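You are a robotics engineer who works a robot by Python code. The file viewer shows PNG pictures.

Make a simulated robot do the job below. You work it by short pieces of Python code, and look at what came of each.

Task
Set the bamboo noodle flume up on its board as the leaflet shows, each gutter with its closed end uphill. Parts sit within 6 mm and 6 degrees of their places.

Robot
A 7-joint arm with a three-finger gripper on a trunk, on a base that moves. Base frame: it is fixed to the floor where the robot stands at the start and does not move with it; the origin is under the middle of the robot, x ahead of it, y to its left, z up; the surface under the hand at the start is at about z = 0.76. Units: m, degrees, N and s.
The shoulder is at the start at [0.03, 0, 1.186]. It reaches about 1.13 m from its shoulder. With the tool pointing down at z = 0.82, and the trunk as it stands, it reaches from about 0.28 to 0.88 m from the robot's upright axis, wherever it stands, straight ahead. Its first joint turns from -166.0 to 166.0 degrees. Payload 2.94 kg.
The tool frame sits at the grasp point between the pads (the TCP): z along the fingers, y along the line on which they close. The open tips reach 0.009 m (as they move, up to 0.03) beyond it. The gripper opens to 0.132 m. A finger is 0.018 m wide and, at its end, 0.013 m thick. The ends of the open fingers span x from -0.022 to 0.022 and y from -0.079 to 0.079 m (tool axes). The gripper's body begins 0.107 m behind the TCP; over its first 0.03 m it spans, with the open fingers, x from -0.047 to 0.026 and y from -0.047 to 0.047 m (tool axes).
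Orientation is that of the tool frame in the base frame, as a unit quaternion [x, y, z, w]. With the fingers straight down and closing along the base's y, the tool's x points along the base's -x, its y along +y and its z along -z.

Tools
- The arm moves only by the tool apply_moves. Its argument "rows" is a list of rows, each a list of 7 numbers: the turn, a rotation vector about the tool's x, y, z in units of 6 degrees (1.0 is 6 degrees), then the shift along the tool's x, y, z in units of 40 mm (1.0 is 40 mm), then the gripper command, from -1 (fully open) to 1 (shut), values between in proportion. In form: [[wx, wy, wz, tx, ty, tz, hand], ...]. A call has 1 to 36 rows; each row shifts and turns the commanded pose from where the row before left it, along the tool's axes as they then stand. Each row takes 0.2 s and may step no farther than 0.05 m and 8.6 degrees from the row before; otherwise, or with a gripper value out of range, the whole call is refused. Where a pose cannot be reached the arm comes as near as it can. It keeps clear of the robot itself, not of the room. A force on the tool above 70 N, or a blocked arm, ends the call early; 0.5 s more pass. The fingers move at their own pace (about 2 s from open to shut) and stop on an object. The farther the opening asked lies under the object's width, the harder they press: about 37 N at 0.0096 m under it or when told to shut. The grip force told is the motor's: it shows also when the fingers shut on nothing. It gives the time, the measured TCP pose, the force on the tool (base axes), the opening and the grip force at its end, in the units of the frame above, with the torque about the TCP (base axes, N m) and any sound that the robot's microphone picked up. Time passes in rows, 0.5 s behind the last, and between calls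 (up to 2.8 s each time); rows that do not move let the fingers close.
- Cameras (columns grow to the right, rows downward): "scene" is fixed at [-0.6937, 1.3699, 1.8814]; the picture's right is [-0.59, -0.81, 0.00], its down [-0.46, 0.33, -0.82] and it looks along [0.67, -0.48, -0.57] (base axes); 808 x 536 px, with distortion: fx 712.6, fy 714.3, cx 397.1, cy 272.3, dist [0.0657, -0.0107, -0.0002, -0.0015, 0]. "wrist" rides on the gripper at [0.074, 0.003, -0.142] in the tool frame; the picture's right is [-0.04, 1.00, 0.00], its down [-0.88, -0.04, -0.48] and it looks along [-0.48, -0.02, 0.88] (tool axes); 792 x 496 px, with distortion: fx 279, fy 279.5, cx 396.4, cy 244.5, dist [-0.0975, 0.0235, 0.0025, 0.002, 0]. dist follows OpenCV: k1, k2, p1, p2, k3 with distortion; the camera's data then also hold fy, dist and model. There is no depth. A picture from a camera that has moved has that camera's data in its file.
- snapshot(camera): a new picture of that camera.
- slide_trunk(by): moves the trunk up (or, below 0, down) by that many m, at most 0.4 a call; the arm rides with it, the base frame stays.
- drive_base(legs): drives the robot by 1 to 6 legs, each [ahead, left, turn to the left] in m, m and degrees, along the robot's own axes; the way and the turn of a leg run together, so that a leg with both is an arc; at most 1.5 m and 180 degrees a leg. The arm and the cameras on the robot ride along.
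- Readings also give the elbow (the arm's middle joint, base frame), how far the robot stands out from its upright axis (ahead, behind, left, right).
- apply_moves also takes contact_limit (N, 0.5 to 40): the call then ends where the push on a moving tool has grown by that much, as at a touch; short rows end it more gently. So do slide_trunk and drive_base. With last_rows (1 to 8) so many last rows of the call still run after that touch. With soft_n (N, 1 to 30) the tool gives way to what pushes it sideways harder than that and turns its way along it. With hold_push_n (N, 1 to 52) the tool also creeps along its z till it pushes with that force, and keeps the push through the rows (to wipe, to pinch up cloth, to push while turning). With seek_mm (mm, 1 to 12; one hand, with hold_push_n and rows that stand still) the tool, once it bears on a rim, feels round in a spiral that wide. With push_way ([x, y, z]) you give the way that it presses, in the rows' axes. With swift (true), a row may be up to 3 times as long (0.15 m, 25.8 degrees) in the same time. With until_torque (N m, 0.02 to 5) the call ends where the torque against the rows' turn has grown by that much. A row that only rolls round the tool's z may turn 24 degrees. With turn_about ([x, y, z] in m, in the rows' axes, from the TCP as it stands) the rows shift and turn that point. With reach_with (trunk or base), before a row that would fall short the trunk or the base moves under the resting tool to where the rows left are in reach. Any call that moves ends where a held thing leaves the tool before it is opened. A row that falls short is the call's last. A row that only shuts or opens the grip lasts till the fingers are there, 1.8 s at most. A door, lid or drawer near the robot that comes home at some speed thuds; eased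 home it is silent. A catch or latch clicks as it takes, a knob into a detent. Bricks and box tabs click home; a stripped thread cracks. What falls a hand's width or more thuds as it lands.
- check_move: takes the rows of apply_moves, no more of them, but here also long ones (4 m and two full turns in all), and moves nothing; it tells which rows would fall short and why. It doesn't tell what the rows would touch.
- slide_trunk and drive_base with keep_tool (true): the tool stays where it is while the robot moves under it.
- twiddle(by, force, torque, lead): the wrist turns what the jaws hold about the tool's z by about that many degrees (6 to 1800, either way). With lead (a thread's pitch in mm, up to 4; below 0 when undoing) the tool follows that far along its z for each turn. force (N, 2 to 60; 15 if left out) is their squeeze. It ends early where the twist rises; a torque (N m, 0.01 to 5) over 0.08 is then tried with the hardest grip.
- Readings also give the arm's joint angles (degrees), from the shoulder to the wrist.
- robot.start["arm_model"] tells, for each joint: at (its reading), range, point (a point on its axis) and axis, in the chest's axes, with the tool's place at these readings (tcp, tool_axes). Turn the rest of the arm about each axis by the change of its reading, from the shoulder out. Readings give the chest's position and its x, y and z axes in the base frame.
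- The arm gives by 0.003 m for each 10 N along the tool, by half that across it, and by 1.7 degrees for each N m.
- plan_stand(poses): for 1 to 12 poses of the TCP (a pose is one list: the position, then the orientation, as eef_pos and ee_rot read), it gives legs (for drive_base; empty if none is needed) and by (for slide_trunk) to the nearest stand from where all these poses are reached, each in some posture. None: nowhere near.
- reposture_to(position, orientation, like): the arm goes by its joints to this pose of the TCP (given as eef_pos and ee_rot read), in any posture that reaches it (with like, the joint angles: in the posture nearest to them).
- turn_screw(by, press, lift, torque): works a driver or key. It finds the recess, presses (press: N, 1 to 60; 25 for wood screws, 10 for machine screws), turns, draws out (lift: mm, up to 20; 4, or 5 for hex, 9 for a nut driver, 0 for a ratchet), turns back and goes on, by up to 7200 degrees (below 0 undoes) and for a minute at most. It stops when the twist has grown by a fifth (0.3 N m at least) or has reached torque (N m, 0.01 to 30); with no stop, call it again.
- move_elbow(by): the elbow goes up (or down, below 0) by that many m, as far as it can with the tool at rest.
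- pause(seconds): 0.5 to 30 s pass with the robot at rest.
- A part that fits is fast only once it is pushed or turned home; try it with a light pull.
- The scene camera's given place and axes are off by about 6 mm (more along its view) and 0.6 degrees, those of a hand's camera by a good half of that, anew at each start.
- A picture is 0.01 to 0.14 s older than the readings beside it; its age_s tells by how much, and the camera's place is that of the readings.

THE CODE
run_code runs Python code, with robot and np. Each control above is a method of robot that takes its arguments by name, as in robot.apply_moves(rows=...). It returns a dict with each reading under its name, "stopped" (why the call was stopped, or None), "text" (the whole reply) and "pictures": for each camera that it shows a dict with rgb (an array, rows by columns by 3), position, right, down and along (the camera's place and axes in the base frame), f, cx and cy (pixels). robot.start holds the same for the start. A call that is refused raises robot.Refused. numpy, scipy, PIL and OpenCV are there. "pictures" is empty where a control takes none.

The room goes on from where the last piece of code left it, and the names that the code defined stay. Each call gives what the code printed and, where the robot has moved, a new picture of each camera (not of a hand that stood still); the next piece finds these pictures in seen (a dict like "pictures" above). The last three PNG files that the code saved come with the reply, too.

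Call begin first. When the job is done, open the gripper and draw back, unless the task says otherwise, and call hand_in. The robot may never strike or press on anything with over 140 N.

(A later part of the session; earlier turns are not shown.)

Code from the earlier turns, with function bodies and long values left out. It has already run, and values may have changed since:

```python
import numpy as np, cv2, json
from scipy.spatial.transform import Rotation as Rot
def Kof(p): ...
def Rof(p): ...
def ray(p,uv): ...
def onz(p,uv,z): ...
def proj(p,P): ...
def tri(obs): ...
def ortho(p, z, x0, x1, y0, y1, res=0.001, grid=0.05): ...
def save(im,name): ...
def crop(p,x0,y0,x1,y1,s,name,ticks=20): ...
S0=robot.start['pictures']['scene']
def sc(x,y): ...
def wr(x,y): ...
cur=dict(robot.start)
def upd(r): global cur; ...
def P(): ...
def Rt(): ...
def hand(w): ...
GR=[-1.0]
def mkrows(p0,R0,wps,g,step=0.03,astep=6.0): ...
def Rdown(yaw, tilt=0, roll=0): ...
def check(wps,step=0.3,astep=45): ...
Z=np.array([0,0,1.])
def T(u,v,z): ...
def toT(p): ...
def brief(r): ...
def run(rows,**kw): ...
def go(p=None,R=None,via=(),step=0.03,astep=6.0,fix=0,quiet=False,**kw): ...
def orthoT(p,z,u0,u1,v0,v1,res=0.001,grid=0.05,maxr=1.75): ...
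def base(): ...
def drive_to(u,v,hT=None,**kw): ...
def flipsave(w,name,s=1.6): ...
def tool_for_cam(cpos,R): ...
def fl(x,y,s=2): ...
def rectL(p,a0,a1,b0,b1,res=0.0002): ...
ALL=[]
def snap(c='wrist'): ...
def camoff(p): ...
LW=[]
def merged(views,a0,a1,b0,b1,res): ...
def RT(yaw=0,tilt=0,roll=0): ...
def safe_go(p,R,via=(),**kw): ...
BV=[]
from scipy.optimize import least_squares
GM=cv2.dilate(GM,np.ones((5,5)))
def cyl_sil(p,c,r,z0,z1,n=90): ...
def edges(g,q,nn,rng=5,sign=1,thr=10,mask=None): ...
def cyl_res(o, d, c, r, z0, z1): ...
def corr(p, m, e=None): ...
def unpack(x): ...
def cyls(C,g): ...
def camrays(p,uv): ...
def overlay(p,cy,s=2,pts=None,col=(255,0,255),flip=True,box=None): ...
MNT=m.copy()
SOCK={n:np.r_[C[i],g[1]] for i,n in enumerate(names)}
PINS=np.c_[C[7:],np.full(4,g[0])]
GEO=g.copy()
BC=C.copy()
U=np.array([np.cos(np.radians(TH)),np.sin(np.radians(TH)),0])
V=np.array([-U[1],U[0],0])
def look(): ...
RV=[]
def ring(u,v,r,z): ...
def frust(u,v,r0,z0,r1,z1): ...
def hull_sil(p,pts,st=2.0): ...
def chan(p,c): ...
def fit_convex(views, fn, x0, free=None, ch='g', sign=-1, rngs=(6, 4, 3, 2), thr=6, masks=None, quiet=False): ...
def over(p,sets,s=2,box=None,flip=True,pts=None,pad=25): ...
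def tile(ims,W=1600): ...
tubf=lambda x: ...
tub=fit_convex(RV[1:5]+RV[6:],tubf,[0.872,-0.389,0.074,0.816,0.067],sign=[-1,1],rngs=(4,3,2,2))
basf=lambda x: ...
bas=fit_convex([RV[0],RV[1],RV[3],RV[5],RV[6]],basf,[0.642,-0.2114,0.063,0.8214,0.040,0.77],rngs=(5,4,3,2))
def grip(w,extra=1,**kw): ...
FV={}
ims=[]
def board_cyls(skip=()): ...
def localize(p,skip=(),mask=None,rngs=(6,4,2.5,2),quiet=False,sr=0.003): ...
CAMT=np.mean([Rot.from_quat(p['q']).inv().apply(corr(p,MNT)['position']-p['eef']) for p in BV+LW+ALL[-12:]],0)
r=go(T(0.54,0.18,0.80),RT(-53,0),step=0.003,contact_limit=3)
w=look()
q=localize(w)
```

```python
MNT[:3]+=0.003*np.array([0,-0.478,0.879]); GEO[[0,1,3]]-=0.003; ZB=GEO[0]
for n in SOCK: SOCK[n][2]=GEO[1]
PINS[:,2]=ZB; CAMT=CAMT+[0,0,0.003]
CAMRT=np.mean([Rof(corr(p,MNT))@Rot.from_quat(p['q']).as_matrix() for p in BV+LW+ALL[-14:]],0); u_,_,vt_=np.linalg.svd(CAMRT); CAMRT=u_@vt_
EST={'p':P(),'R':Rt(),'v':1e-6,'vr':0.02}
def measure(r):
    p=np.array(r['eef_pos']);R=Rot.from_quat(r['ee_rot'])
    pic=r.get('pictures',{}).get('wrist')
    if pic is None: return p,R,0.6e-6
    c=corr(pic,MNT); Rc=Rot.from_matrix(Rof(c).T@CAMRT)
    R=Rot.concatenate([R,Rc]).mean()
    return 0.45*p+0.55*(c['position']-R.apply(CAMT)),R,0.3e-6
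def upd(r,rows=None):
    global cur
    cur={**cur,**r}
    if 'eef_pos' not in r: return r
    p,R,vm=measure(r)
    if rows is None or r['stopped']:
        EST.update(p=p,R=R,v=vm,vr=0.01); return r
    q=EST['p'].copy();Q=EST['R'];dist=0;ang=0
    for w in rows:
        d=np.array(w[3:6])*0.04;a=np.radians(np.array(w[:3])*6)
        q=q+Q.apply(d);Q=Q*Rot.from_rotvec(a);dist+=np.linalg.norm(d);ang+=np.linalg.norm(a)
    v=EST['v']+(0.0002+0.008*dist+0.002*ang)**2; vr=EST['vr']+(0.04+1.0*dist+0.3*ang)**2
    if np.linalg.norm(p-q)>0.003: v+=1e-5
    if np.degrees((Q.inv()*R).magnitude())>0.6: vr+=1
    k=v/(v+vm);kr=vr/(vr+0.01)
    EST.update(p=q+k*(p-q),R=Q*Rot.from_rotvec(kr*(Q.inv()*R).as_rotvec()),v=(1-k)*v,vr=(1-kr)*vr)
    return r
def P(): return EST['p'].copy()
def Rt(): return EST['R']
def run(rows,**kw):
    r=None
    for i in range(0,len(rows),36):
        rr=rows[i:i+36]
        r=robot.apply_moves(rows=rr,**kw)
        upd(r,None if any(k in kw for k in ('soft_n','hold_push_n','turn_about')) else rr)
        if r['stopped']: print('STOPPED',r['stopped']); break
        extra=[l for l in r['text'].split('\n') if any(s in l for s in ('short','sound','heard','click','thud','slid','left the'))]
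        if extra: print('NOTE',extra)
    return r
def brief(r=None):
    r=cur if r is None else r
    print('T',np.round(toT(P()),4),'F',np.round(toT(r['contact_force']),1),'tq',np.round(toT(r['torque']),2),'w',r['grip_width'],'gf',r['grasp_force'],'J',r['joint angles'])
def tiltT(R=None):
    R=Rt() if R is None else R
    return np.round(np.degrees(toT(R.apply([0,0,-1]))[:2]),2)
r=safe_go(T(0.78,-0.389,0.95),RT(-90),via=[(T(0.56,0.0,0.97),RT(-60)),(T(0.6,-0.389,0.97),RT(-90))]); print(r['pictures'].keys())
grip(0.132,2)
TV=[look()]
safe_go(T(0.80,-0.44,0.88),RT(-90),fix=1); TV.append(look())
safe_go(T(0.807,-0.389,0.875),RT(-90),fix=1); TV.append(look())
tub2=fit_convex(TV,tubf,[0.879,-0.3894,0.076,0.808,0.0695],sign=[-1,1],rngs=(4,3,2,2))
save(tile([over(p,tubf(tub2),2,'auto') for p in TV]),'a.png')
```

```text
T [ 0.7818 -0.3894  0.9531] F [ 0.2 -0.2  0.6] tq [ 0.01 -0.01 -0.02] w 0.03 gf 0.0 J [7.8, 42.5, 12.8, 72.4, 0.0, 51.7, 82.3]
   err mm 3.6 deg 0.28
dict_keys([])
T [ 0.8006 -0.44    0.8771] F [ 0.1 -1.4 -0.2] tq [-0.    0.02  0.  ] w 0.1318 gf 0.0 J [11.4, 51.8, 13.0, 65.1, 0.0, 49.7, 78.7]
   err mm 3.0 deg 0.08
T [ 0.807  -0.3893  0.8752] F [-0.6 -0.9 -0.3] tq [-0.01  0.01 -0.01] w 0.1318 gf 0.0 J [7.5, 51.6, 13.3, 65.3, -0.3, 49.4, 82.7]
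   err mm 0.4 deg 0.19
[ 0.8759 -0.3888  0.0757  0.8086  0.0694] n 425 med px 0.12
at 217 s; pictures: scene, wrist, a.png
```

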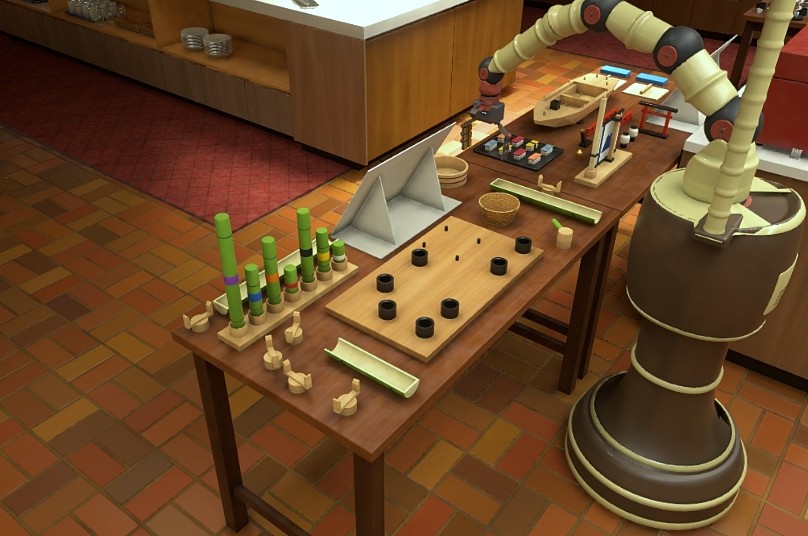

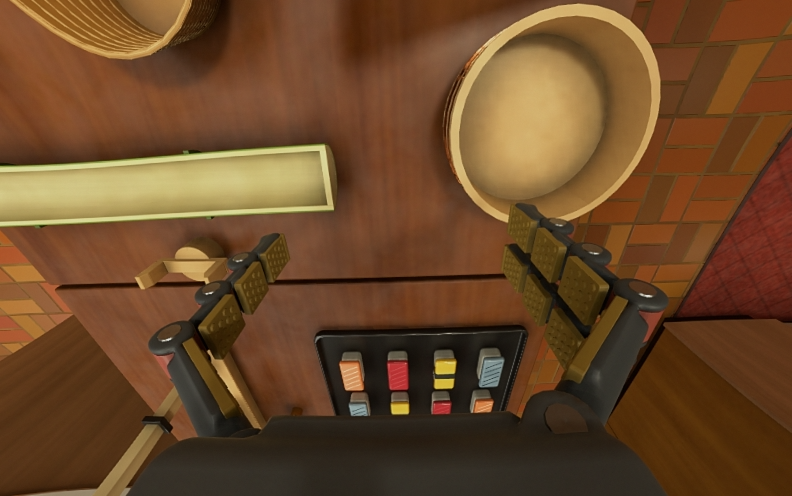

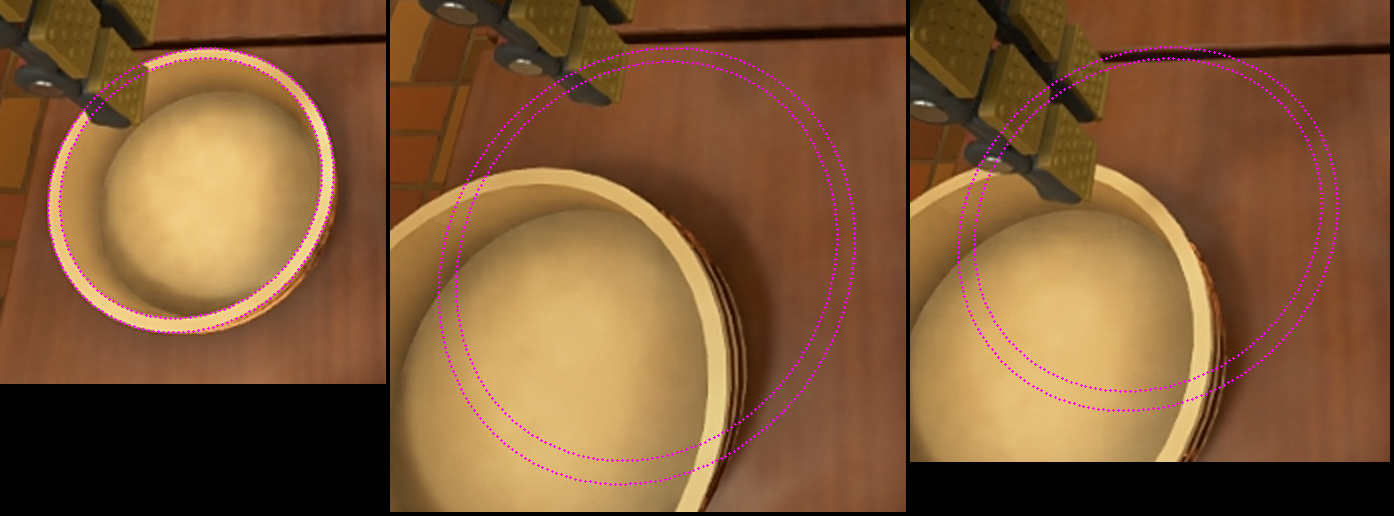

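```python
s=snap('scene')
save(np.vstack([crop(S0,150,110,650,450,2.4,None,0),crop(s,150,110,650,450,2.4,None,0)]),'b.png')
c=toT(onz(TV[2],(553,112),0.8086));print(c)
tub3=fit_convex(TV[1:],tubf,[c[0],c[1],0.0757,0.8086,0.0694],free=[0,1],sign=[-1,1],rngs=(14,8,4,3,2,2))
upd(robot.pause(seconds=3)); w=look()
tub4=fit_convex([w],tubf,tub3,free=[0,1],sign=[-1,1],rngs=(8,4,3,2,2))
save(tile([over(p,tubf(tub3),2,'auto') for p in TV[1:]+[w]]),'a.png')
print(cur['text'])
```

```text
[ 0.92046247 -0.32169994  0.8086    ]
[ 0.9244 -0.334   0.0757  0.8086  0.0694] n 629 med px 0.68
[ 0.9241 -0.3348  0.0757  0.8086  0.0694] n 554 med px 0.13
t: 220.1
eef_pos: [0.8856, -0.1383, 0.8753]
ee_rot: [0.595, 0.803, -0.001, 0.001]
contact_force: [-0.1, 0.5, -0.9]
mean force: [0.12, 0.09, -0.03]
torque: [-0.01, 0.01, -0.01]
grip_width: 0.1318
grasp_force: 0.0
joint angles: [7.6, 51.7, 13.3, 65.3, -0.1, 49.4, 82.5]
elbow: [0.5406, -0.1943, 1.3861]
trunk travel left (down, up): [-0.253, 0.287]
robot x, y, heading: [0.1216, -0.269, 17.1]
stands out: [0.857, 0.301, 0.296, 0.27]
chest position: [0.1313, -0.2686, 1.1892]
chest axes: [[0.9557, 0.2942, -0.0067], [-0.2942, 0.9558, -0.0001], [0.0064, 0.0021, 1.0]]
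at 220 s; pictures: scene, wrist, b.png, a.png
```

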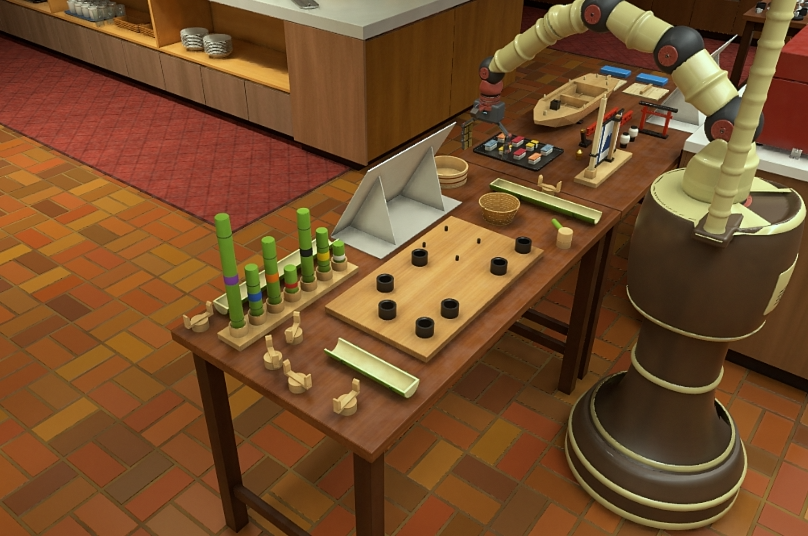

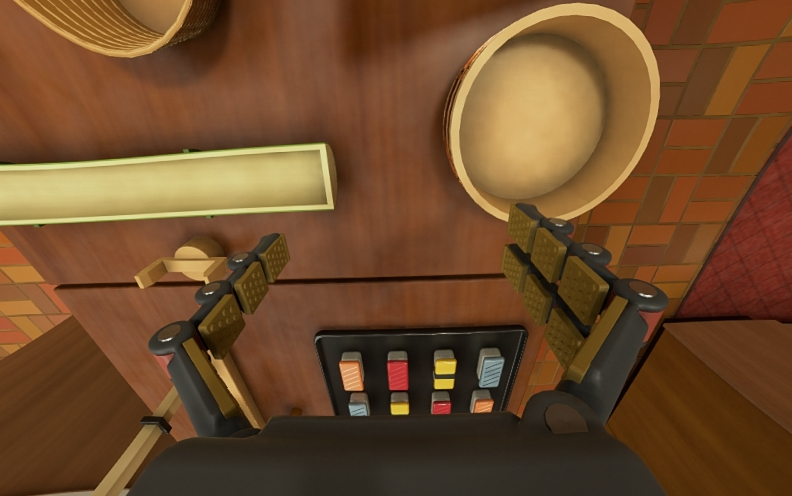

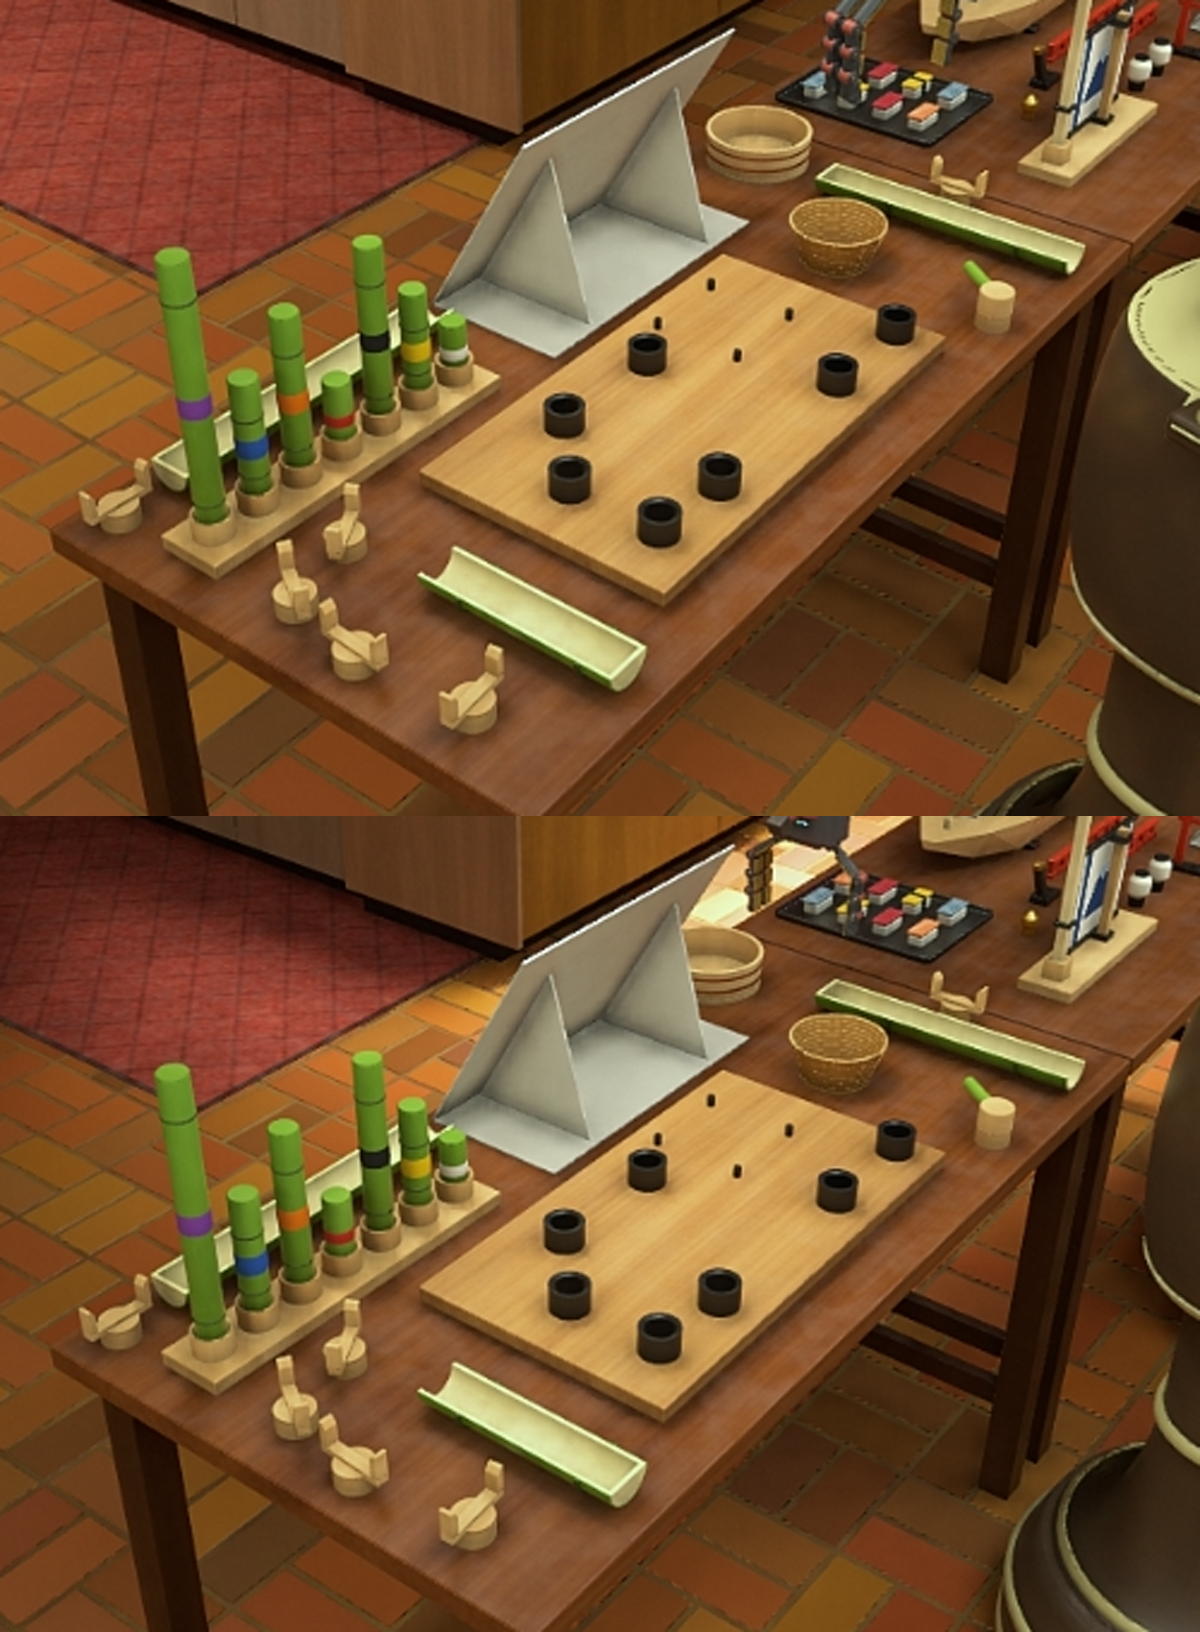

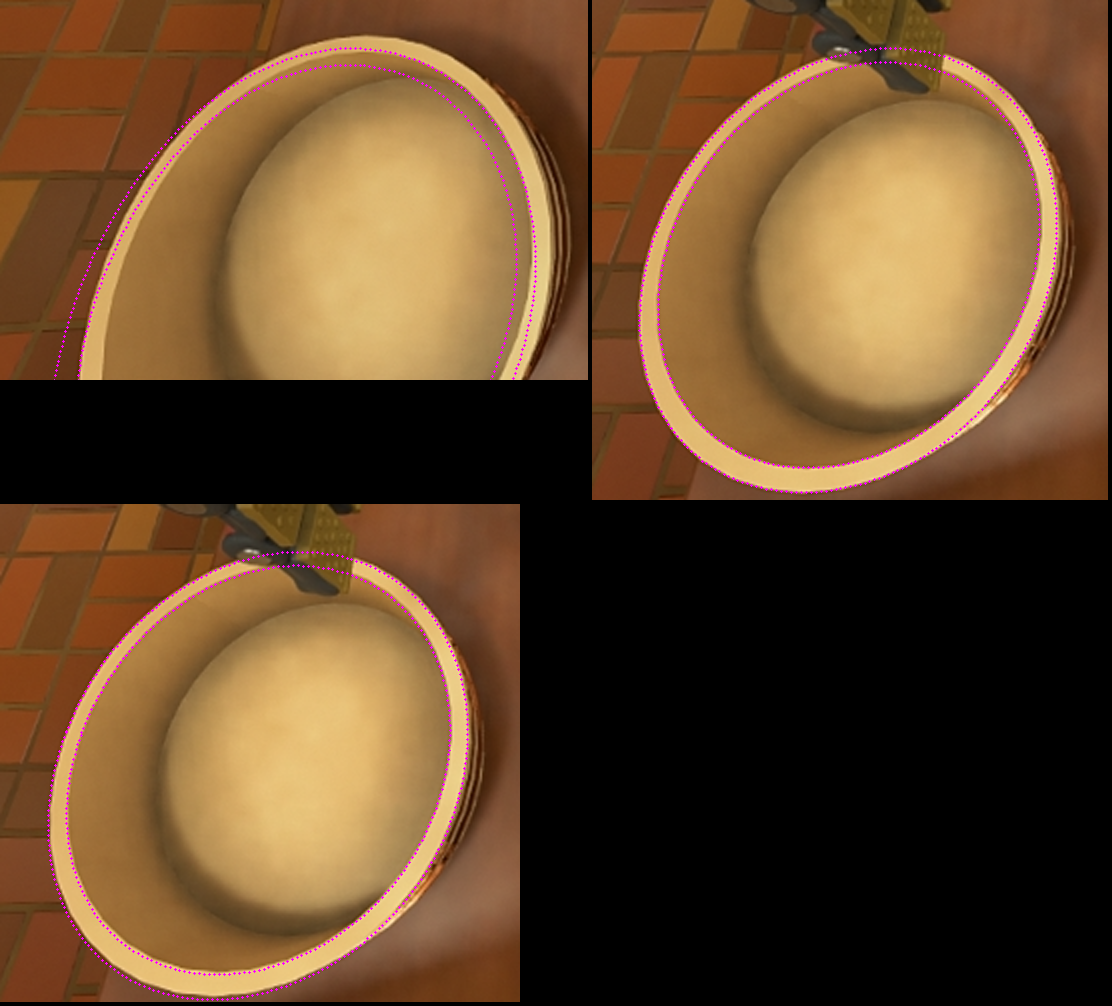

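```python
def refresh():
    # fold a fresh wrist picture's pose into the estimate
    w=look(); Rc=Rot.from_matrix(Rof(w).T@CAMRT); pc=w['position']-Rt().apply(CAMT)
    k=EST['v']/(EST['v']+0.4e-6); EST['p']=EST['p']+k*(pc-EST['p']); EST['v']*=(1-k)
    return w
tub=tub4.copy()
d=np.array([np.cos(np.radians(45)),np.sin(np.radians(45))])
gp=tub[:2]-d*0.0715
grip(0.05,1)
safe_go(T(gp[0],gp[1],0.86),RT(-45),fix=1)
w=refresh()
t5=fit_convex([w],tubf,tub,free=[0,1],sign=[-1,1],rngs=(8,4,3,2,2))
save(over(w,tubf(t5),2,pts=np.array([P(),T(gp[0],gp[1],0.8086)])),'a.png')
```

```text
T [ 0.8741 -0.3858  0.8598] F [-1.   0.6 -0.1] tq [-0.01 -0.02  0.01] w 0.0494 gf 0.0 J [6.7, 65.2, 7.1, 48.6, -0.1, 58.6, 38.6]
   err mm 0.7 deg 0.10
[ 0.9235 -0.3342  0.0757  0.8086  0.0694] n 533 med px 0.49
at 225 s; pictures: scene, wrist, a.png
```

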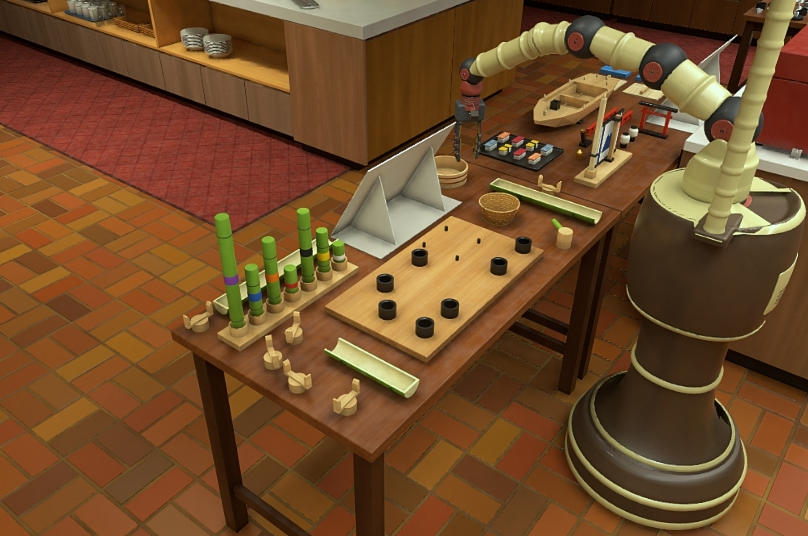

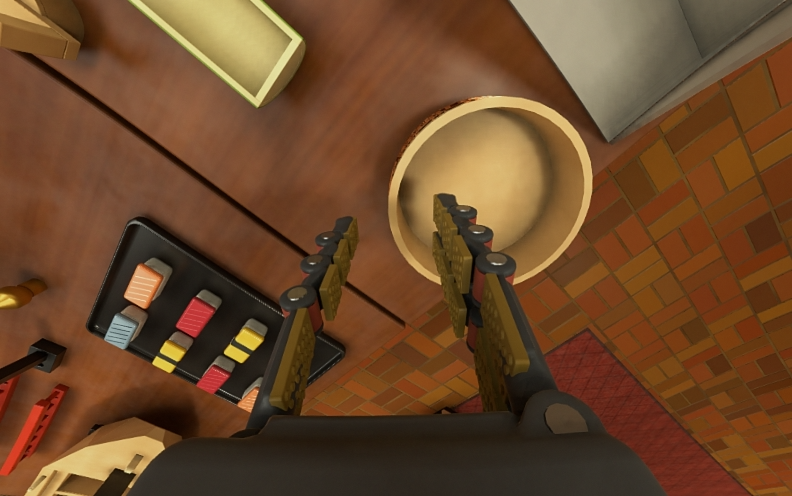

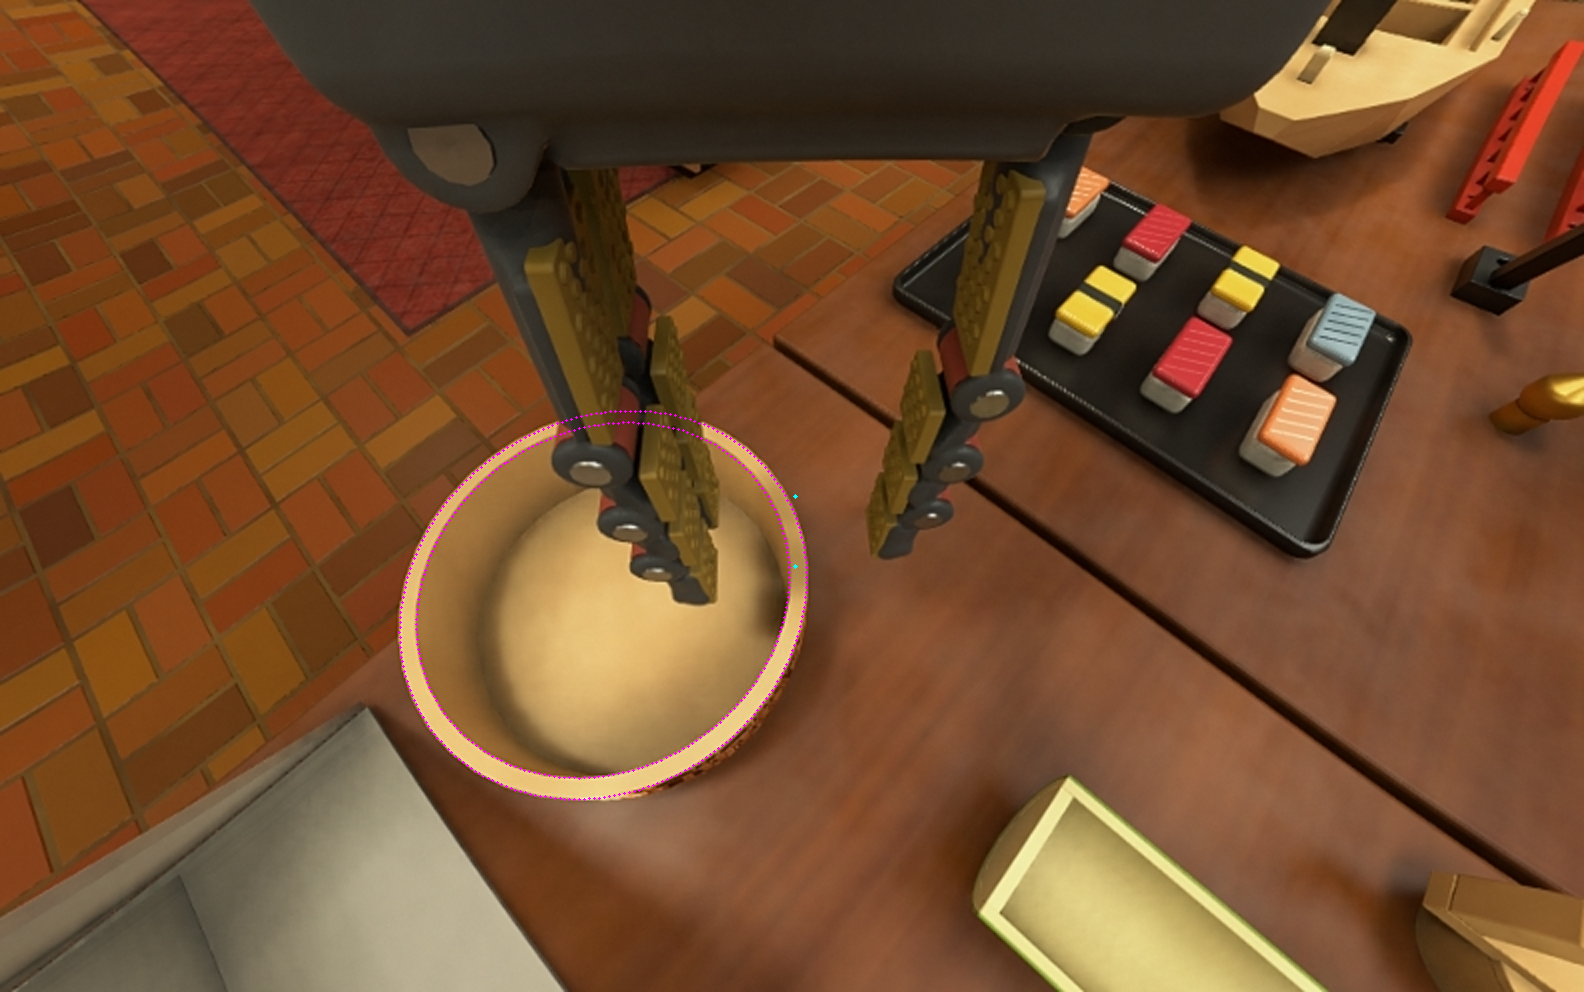

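```python
r=go(T(gp[0]-0.0005,gp[1]+0.0005,0.811),RT(-45),step=0.005,contact_limit=6)
assert not r['stopped']
r=grip(0,3); brief()
r=go(P()+[0,0,0.03],RT(-45),step=0.008)
w=refresh()
def tilt_pts(pts,c,rv): return Rot.from_rotvec(rv[0]*U+rv[1]*V).apply(pts-c)+c
tubg=lambda x:[tilt_pts(ring(x[0],x[1],r,x[2]),T(x[0],x[1],x[2]),x[3:5]) for r in (0.0757,0.0694)]
t6=fit_convex([w],tubg,[0.9235,-0.3342,0.8386,0,0],sign=[-1,1],rngs=(10,6,4,3,2,2))
print(np.degrees(t6[3:]))
save(over(w,tubg(t6),2),'a.png')
```

```text
T [ 0.8736 -0.3861  0.8111] F [-1.1  0.6 -0.4] tq [-0.01 -0.03  0.02] w 0.0494 gf 0.0 J [6.8, 68.8, 8.0, 46.9, 0.3, 55.7, 38.3]
   err mm 1.3 deg 0.15
T [ 0.8741 -0.3857  0.8113] F [1.1 0.9 1.5] tq [ 0.24 -0.34 -0.06] w 0.0098 gf 36.7 J [6.9, 68.5, 8.2, 47.2, 0.8, 55.1, 38.0]
T [ 0.8741 -0.385   0.841 ] F [ 0.1  0.7 -1.1] tq [-0.1   0.08  0.01] w 0.0098 gf 37.3 J [6.5, 67.0, 7.3, 47.3, -0.3, 58.5, 38.5]
   err mm 0.7 deg 0.73
[ 0.9245 -0.336   0.8355 -0.0319  0.0401] n 614 med px 0.14
[-1.82869091  2.30040106]
at 230 s; pictures: scene, wrist, a.png
```

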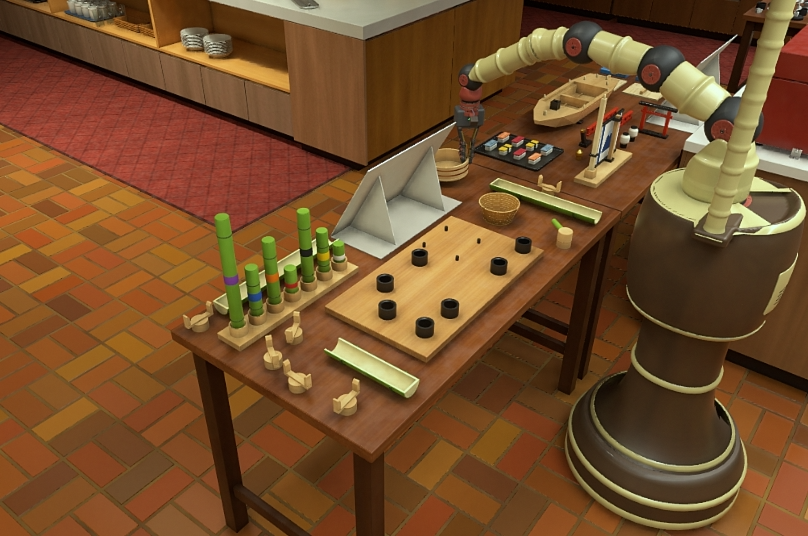

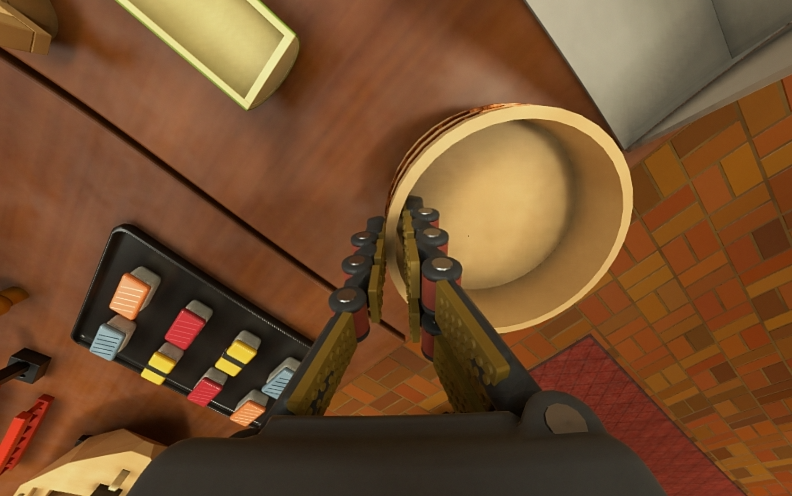

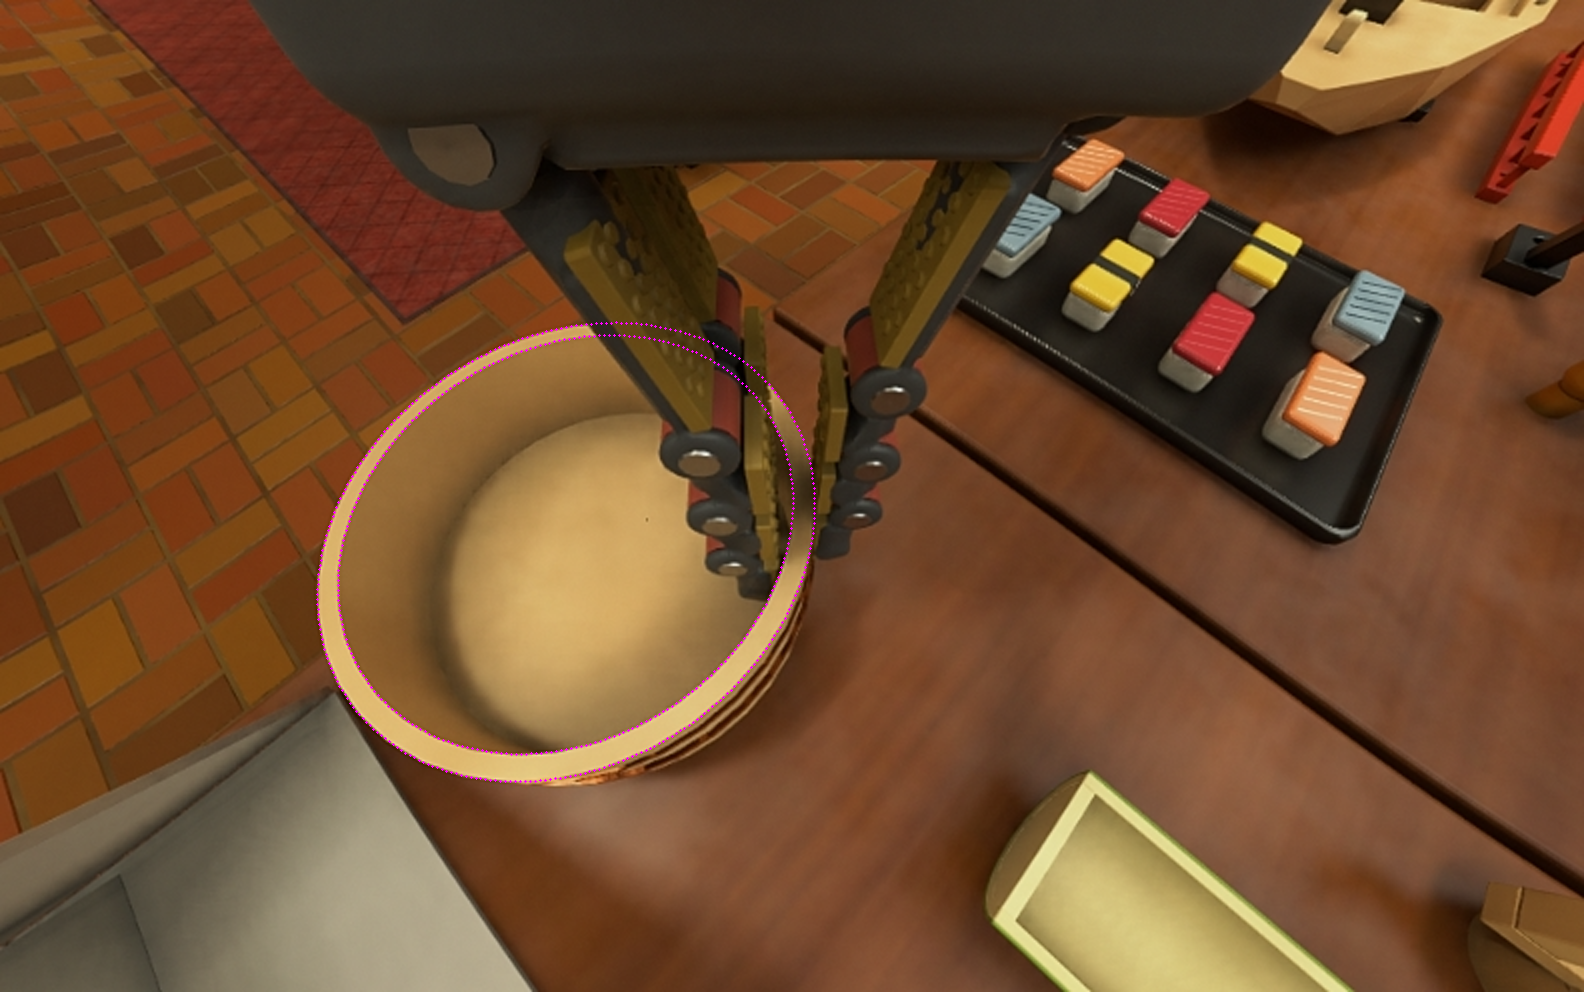

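```python
def tool_of(w):
    R=Rot.from_matrix(Rof(w).T@CAMRT); return w['position']-R.apply(CAMT),R
def axis_of(rv): return Rot.from_rotvec(rv[0]*U+rv[1]*V).apply(Z)
def align(a,b):
    c=np.cross(a,b); s=np.linalg.norm(c)
    return Rot.identity() if s<1e-9 else Rot.from_rotvec(c/s*np.arctan2(s,a@b))
def inhand(w,c,ax):
    p,R=tool_of(w); return R.inv().apply(c-p),R.inv().apply(ax)
def pose_for(H,c,R0):
    R=align(R0.apply(H[1]),Z)*R0
    return np.array(c)-R.apply(H[0]),R
H=inhand(w,T(*t6[:3]),axis_of(t6[3:])); print(H)
PC=PINS.mean(0)
p1,R1=pose_for(H,PC+[0,0,0.05+0.045],RT(-90))
safe_go(p1,R1,via=[(T(0.865,-0.40,0.92),RT(-45)),(T(0.62,-0.39,0.93),RT(-80)),(T(0.56,-0.15,0.93),R1),(p1+[0,0,0.04],R1)],step=0.025,fix=1)
w=refresh(); q=localize(w,skip=(7,8,9,10))
c=toT(PC)
t7=fit_convex([q],tubg,[c[0],c[1],ZB+0.095,0,0],sign=[0,1],rngs=(8,6,4,3,2,2)); print(np.degrees(t7[3:]),c)
save(over(q,tubg(t7),2),'a.png')
```

```text
(array([-0.00168892,  0.06943013,  0.00404878]), array([-0.00354657,  0.04061672, -0.99916851]))
T [0.5823 0.0362 0.8804] F [-0.1 -0.8 -1.9] tq [-0.01  0.07  0.01] w 0.0098 gf 36.5 J [-33.2, 32.0, 26.7, 87.5, -2.6, 31.7, 125.7]
   err mm 1.0 deg 0.11
loc: cam shift T mm [ 0.3 -0.  -1.2] rot T deg [-0.01  0.    0.11] tcp-eef [ 0.4  1.  -0.8] n 221 med 0.08
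[0.6519 0.0353 0.8781 0.0012 0.0068] n 637 med px 0.15
[0.07113088 0.38785459] [0.65276294 0.0346857  0.78382189]
at 240 s; pictures: scene, wrist, a.png
```

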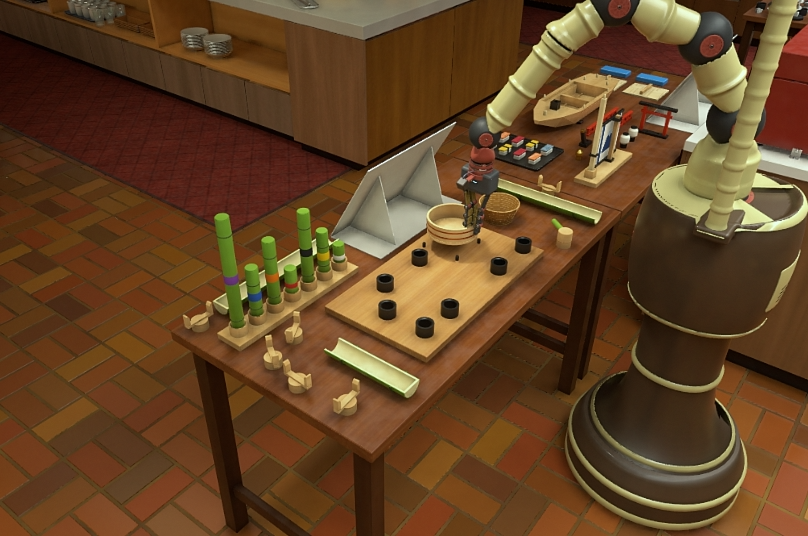

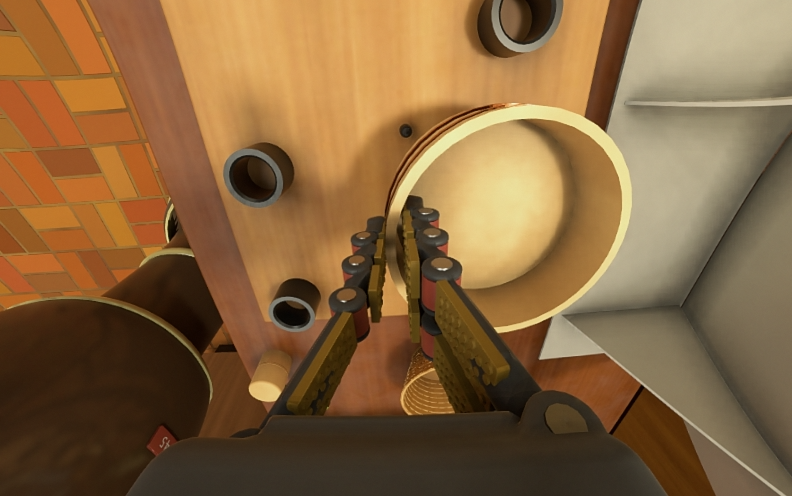

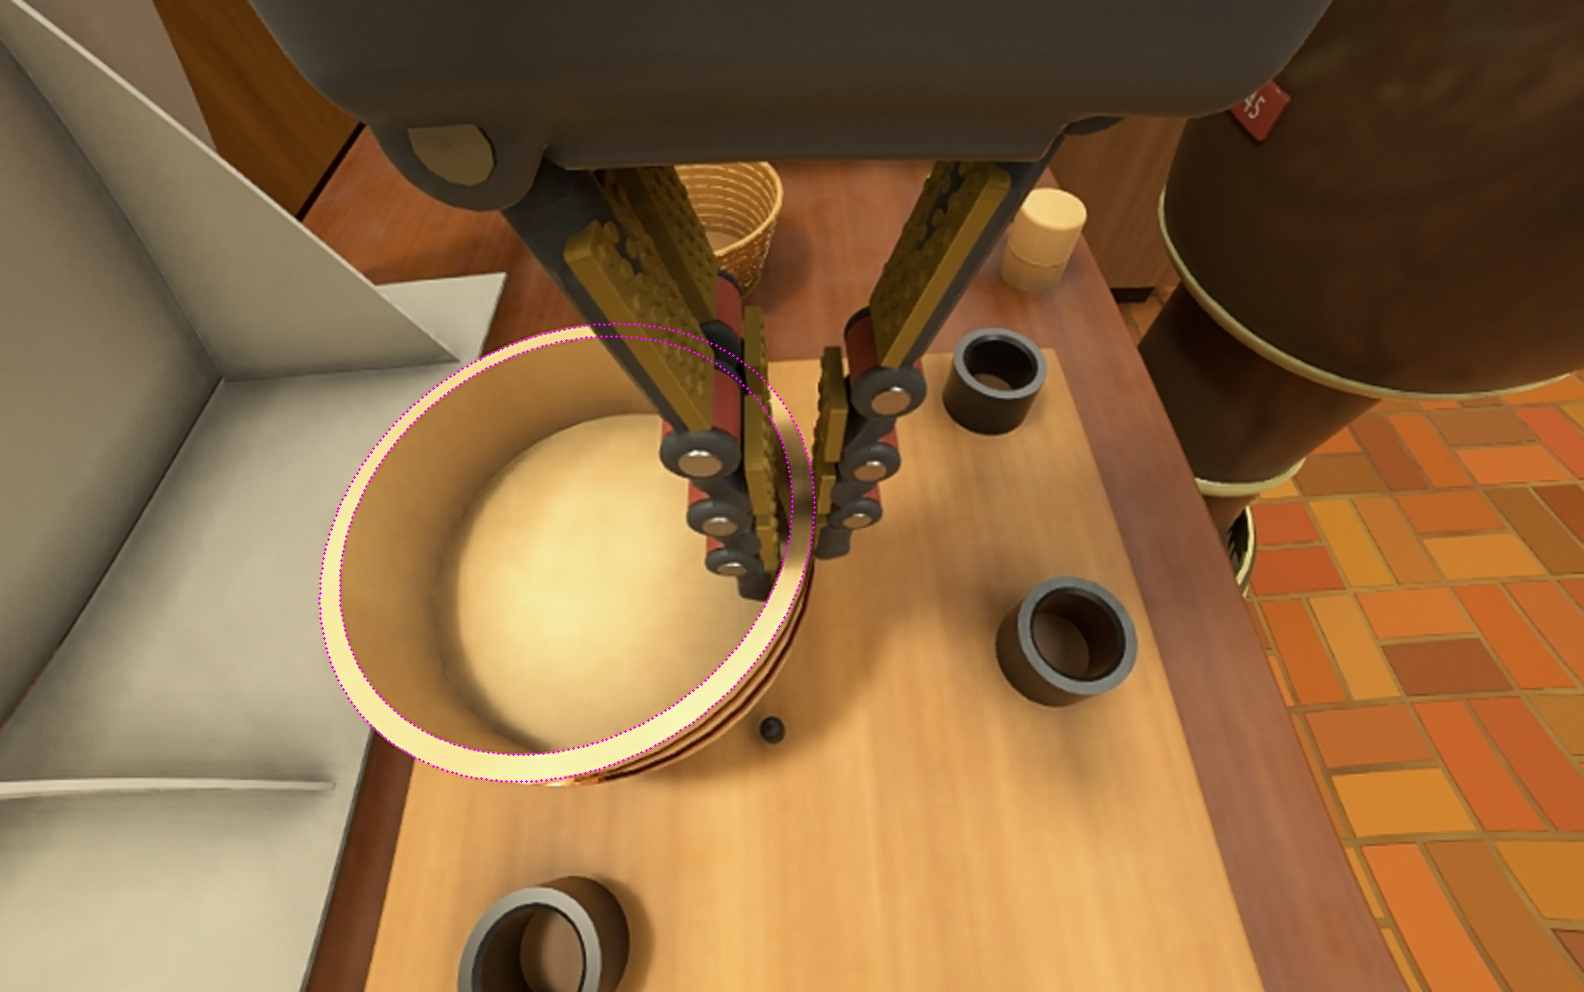

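```python
def rel(d,R=None,**kw): return go(P()+np.array(d),Rt() if R is None else R,**kw)
rel(T(c[0]-t7[0]+0.0002,c[1]-t7[1],-0.025),step=0.008)
w=refresh(); q=localize(w,skip=(7,8,9,10))
t7=fit_convex([q],tubg,[c[0],c[1],ZB+0.07,0,0],sign=[0,1],rngs=(6,4,3,2,2)); print(np.degrees(t7[3:]),c)
rel(T(c[0]-t7[0]+0.0002,c[1]-t7[1],-0.002),step=0.008)
r=rel([0,0,-0.028],step=0.002,contact_limit=4)
w=refresh(); q=localize(w,skip=(7,8,9,10))
t8=fit_convex([q],tubg,[c[0],c[1],ZB+0.05,0,0],sign=[0,1],rngs=(8,6,4,3,2,2)); print(np.degrees(t8[3:]),t8[2]-ZB)
```

```text
T [0.5832 0.0366 0.8556] F [-0.1  0.2 -2.3] tq [ 0.02  0.08 -0.03] w 0.0098 gf 37.0 J [-33.4, 33.6, 27.4, 86.5, -3.5, 30.2, 126.7]
   err mm 0.8 deg 0.25
loc: cam shift T mm [ 1.1 -1.7 -0.9] rot T deg [-0.07  0.02  0.08] tcp-eef [ 0.5  0.5 -0.5] n 237 med 0.07
[ 0.6536  0.0367  0.8534 -0.0028  0.0011] n 638 med px 0.14
[-0.1629039   0.06223835] [0.65276294 0.0346857  0.78382189]
T [0.5825 0.036  0.8535] F [-0.2  0.1 -1.4] tq [ 0.02  0.12 -0.02] w 0.0098 gf 37.3 J [-33.2, 33.6, 27.5, 86.6, -3.5, 29.9, 126.6]
   err mm 0.2 deg 0.10
STOPPED stopped in row 13: the force on the tool changed by as much as was asked; the commanded pose now lies on the row's line, as far along as the tool got
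T [0.584  0.0366 0.8358] F [ 0.4 -0.2  0.2] tq [0.11 0.05 0.04] w 0.0098 gf 36.7 J [-33.2, 35.3, 28.2, 85.7, -3.6, 28.3, 126.7]
   err mm 10.4 deg 0.15
loc: cam shift T mm [-0.  -0.7 -0.3] rot T deg [ 0.05 -0.03  0.06] tcp-eef [-0.7 -0.4 -2. ] n 258 med 0.09
[ 6.532e-01  3.450e-02  8.326e-01 -2.000e-04 -1.100e-03] n 625 med px 0.16
[-0.01400733 -0.06391892] 0.048796595449789315
at 244 s; pictures: scene, wrist
```

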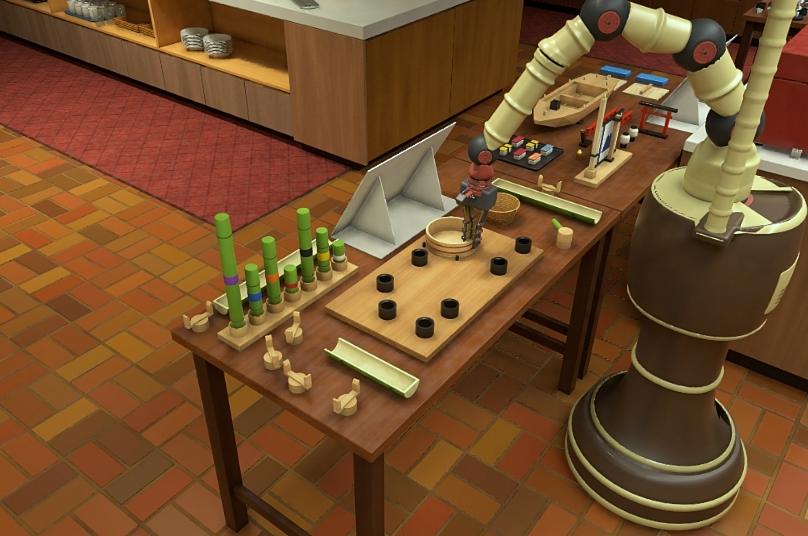

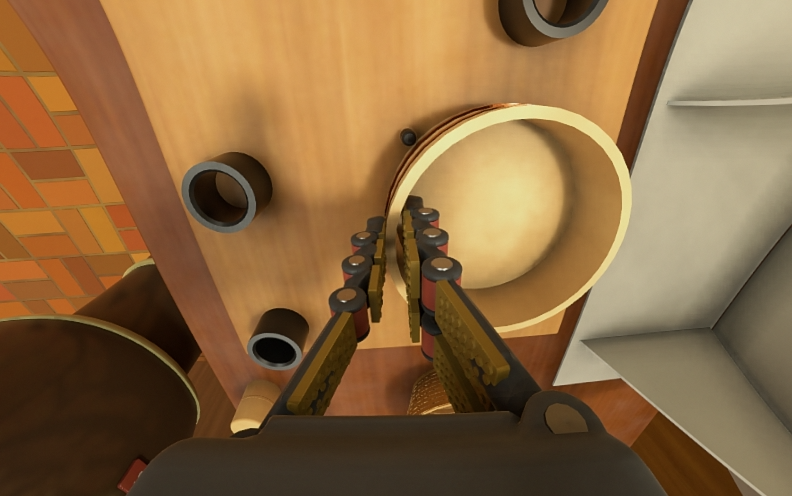

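```python
grip(0.035,2)
rel([0,0,0.07],step=0.015,quiet=True)
grip(0.132,1)
safe_go(T(0.62,0.035,0.93),RT(0,0),quiet=True); q1=localize(refresh(),skip=(7,8,9,10))
safe_go(T(0.60,-0.06,0.90),RT(0,0),quiet=True); q2=localize(refresh(),skip=(7,8,9,10))
tubh=lambda x:[ring(x[0],x[1],x[2],x[3]),ring(x[0],x[1],x[4],x[3])]
t9=fit_convex([q1,q2],tubh,[c[0],c[1],0.0757,ZB+0.049,0.0694],sign=[0,1],rngs=(4,3,2,2))
safe_go(T(0.64,-0.21,0.92),RT(0,0),quiet=True); q3=localize(refresh(),skip=(7,8,9,10))
safe_go(T(0.52,-0.21,0.86),RT(0,25),quiet=True); q4=localize(refresh(),skip=(7,8,9,10))
basf=lambda x:[ring(x[0],x[1],x[2],x[3]),ring(x[0],x[1],x[4],x[5])]
bas=fit_convex([q1,q2,q3,q4],lambda x:basf(x)[:1],[0.642,-0.2114,0.063,0.818,0.042,0.765],free=range(4),rngs=(5,4,3,2))
save(tile([over(p,basf(bas),3,'auto') for p in [q2,q3,q4]]+[over(p,tubh(t9),3,'auto') for p in [q1,q2]]),'a.png')
```

```text
loc: cam shift T mm [-0.2  1.6  0.4] rot T deg [ 0.06 -0.01 -0.41] tcp-eef [0.7 0.9 0.6] n 365 med 0.06
loc: cam shift T mm [-0.1 -2.3 -0.6] rot T deg [ 0.11 -0.01  0.04] tcp-eef [ 0.2  0.3 -0.8] n 290 med 0.08
[0.6516 0.0346 0.0749 0.8344 0.0687] n 809 med px 0.09
loc: cam shift T mm [-0.5 -0.9  1. ] rot T deg [ 0.02 -0.    0.08] tcp-eef [ 0.  -0.2  1. ] n 126 med 0.05
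loc: cam shift T mm [0.9 0.2 0.3] rot T deg [ 0.03 -0.01 -0.01] tcp-eef [ 0.6  0.5 -0.1] n 240 med 0.04
[ 0.6423 -0.212   0.0631  0.8187  0.042   0.765 ] n 661 med px 0.19
at 258 s; pictures: scene, wrist, a.png
```

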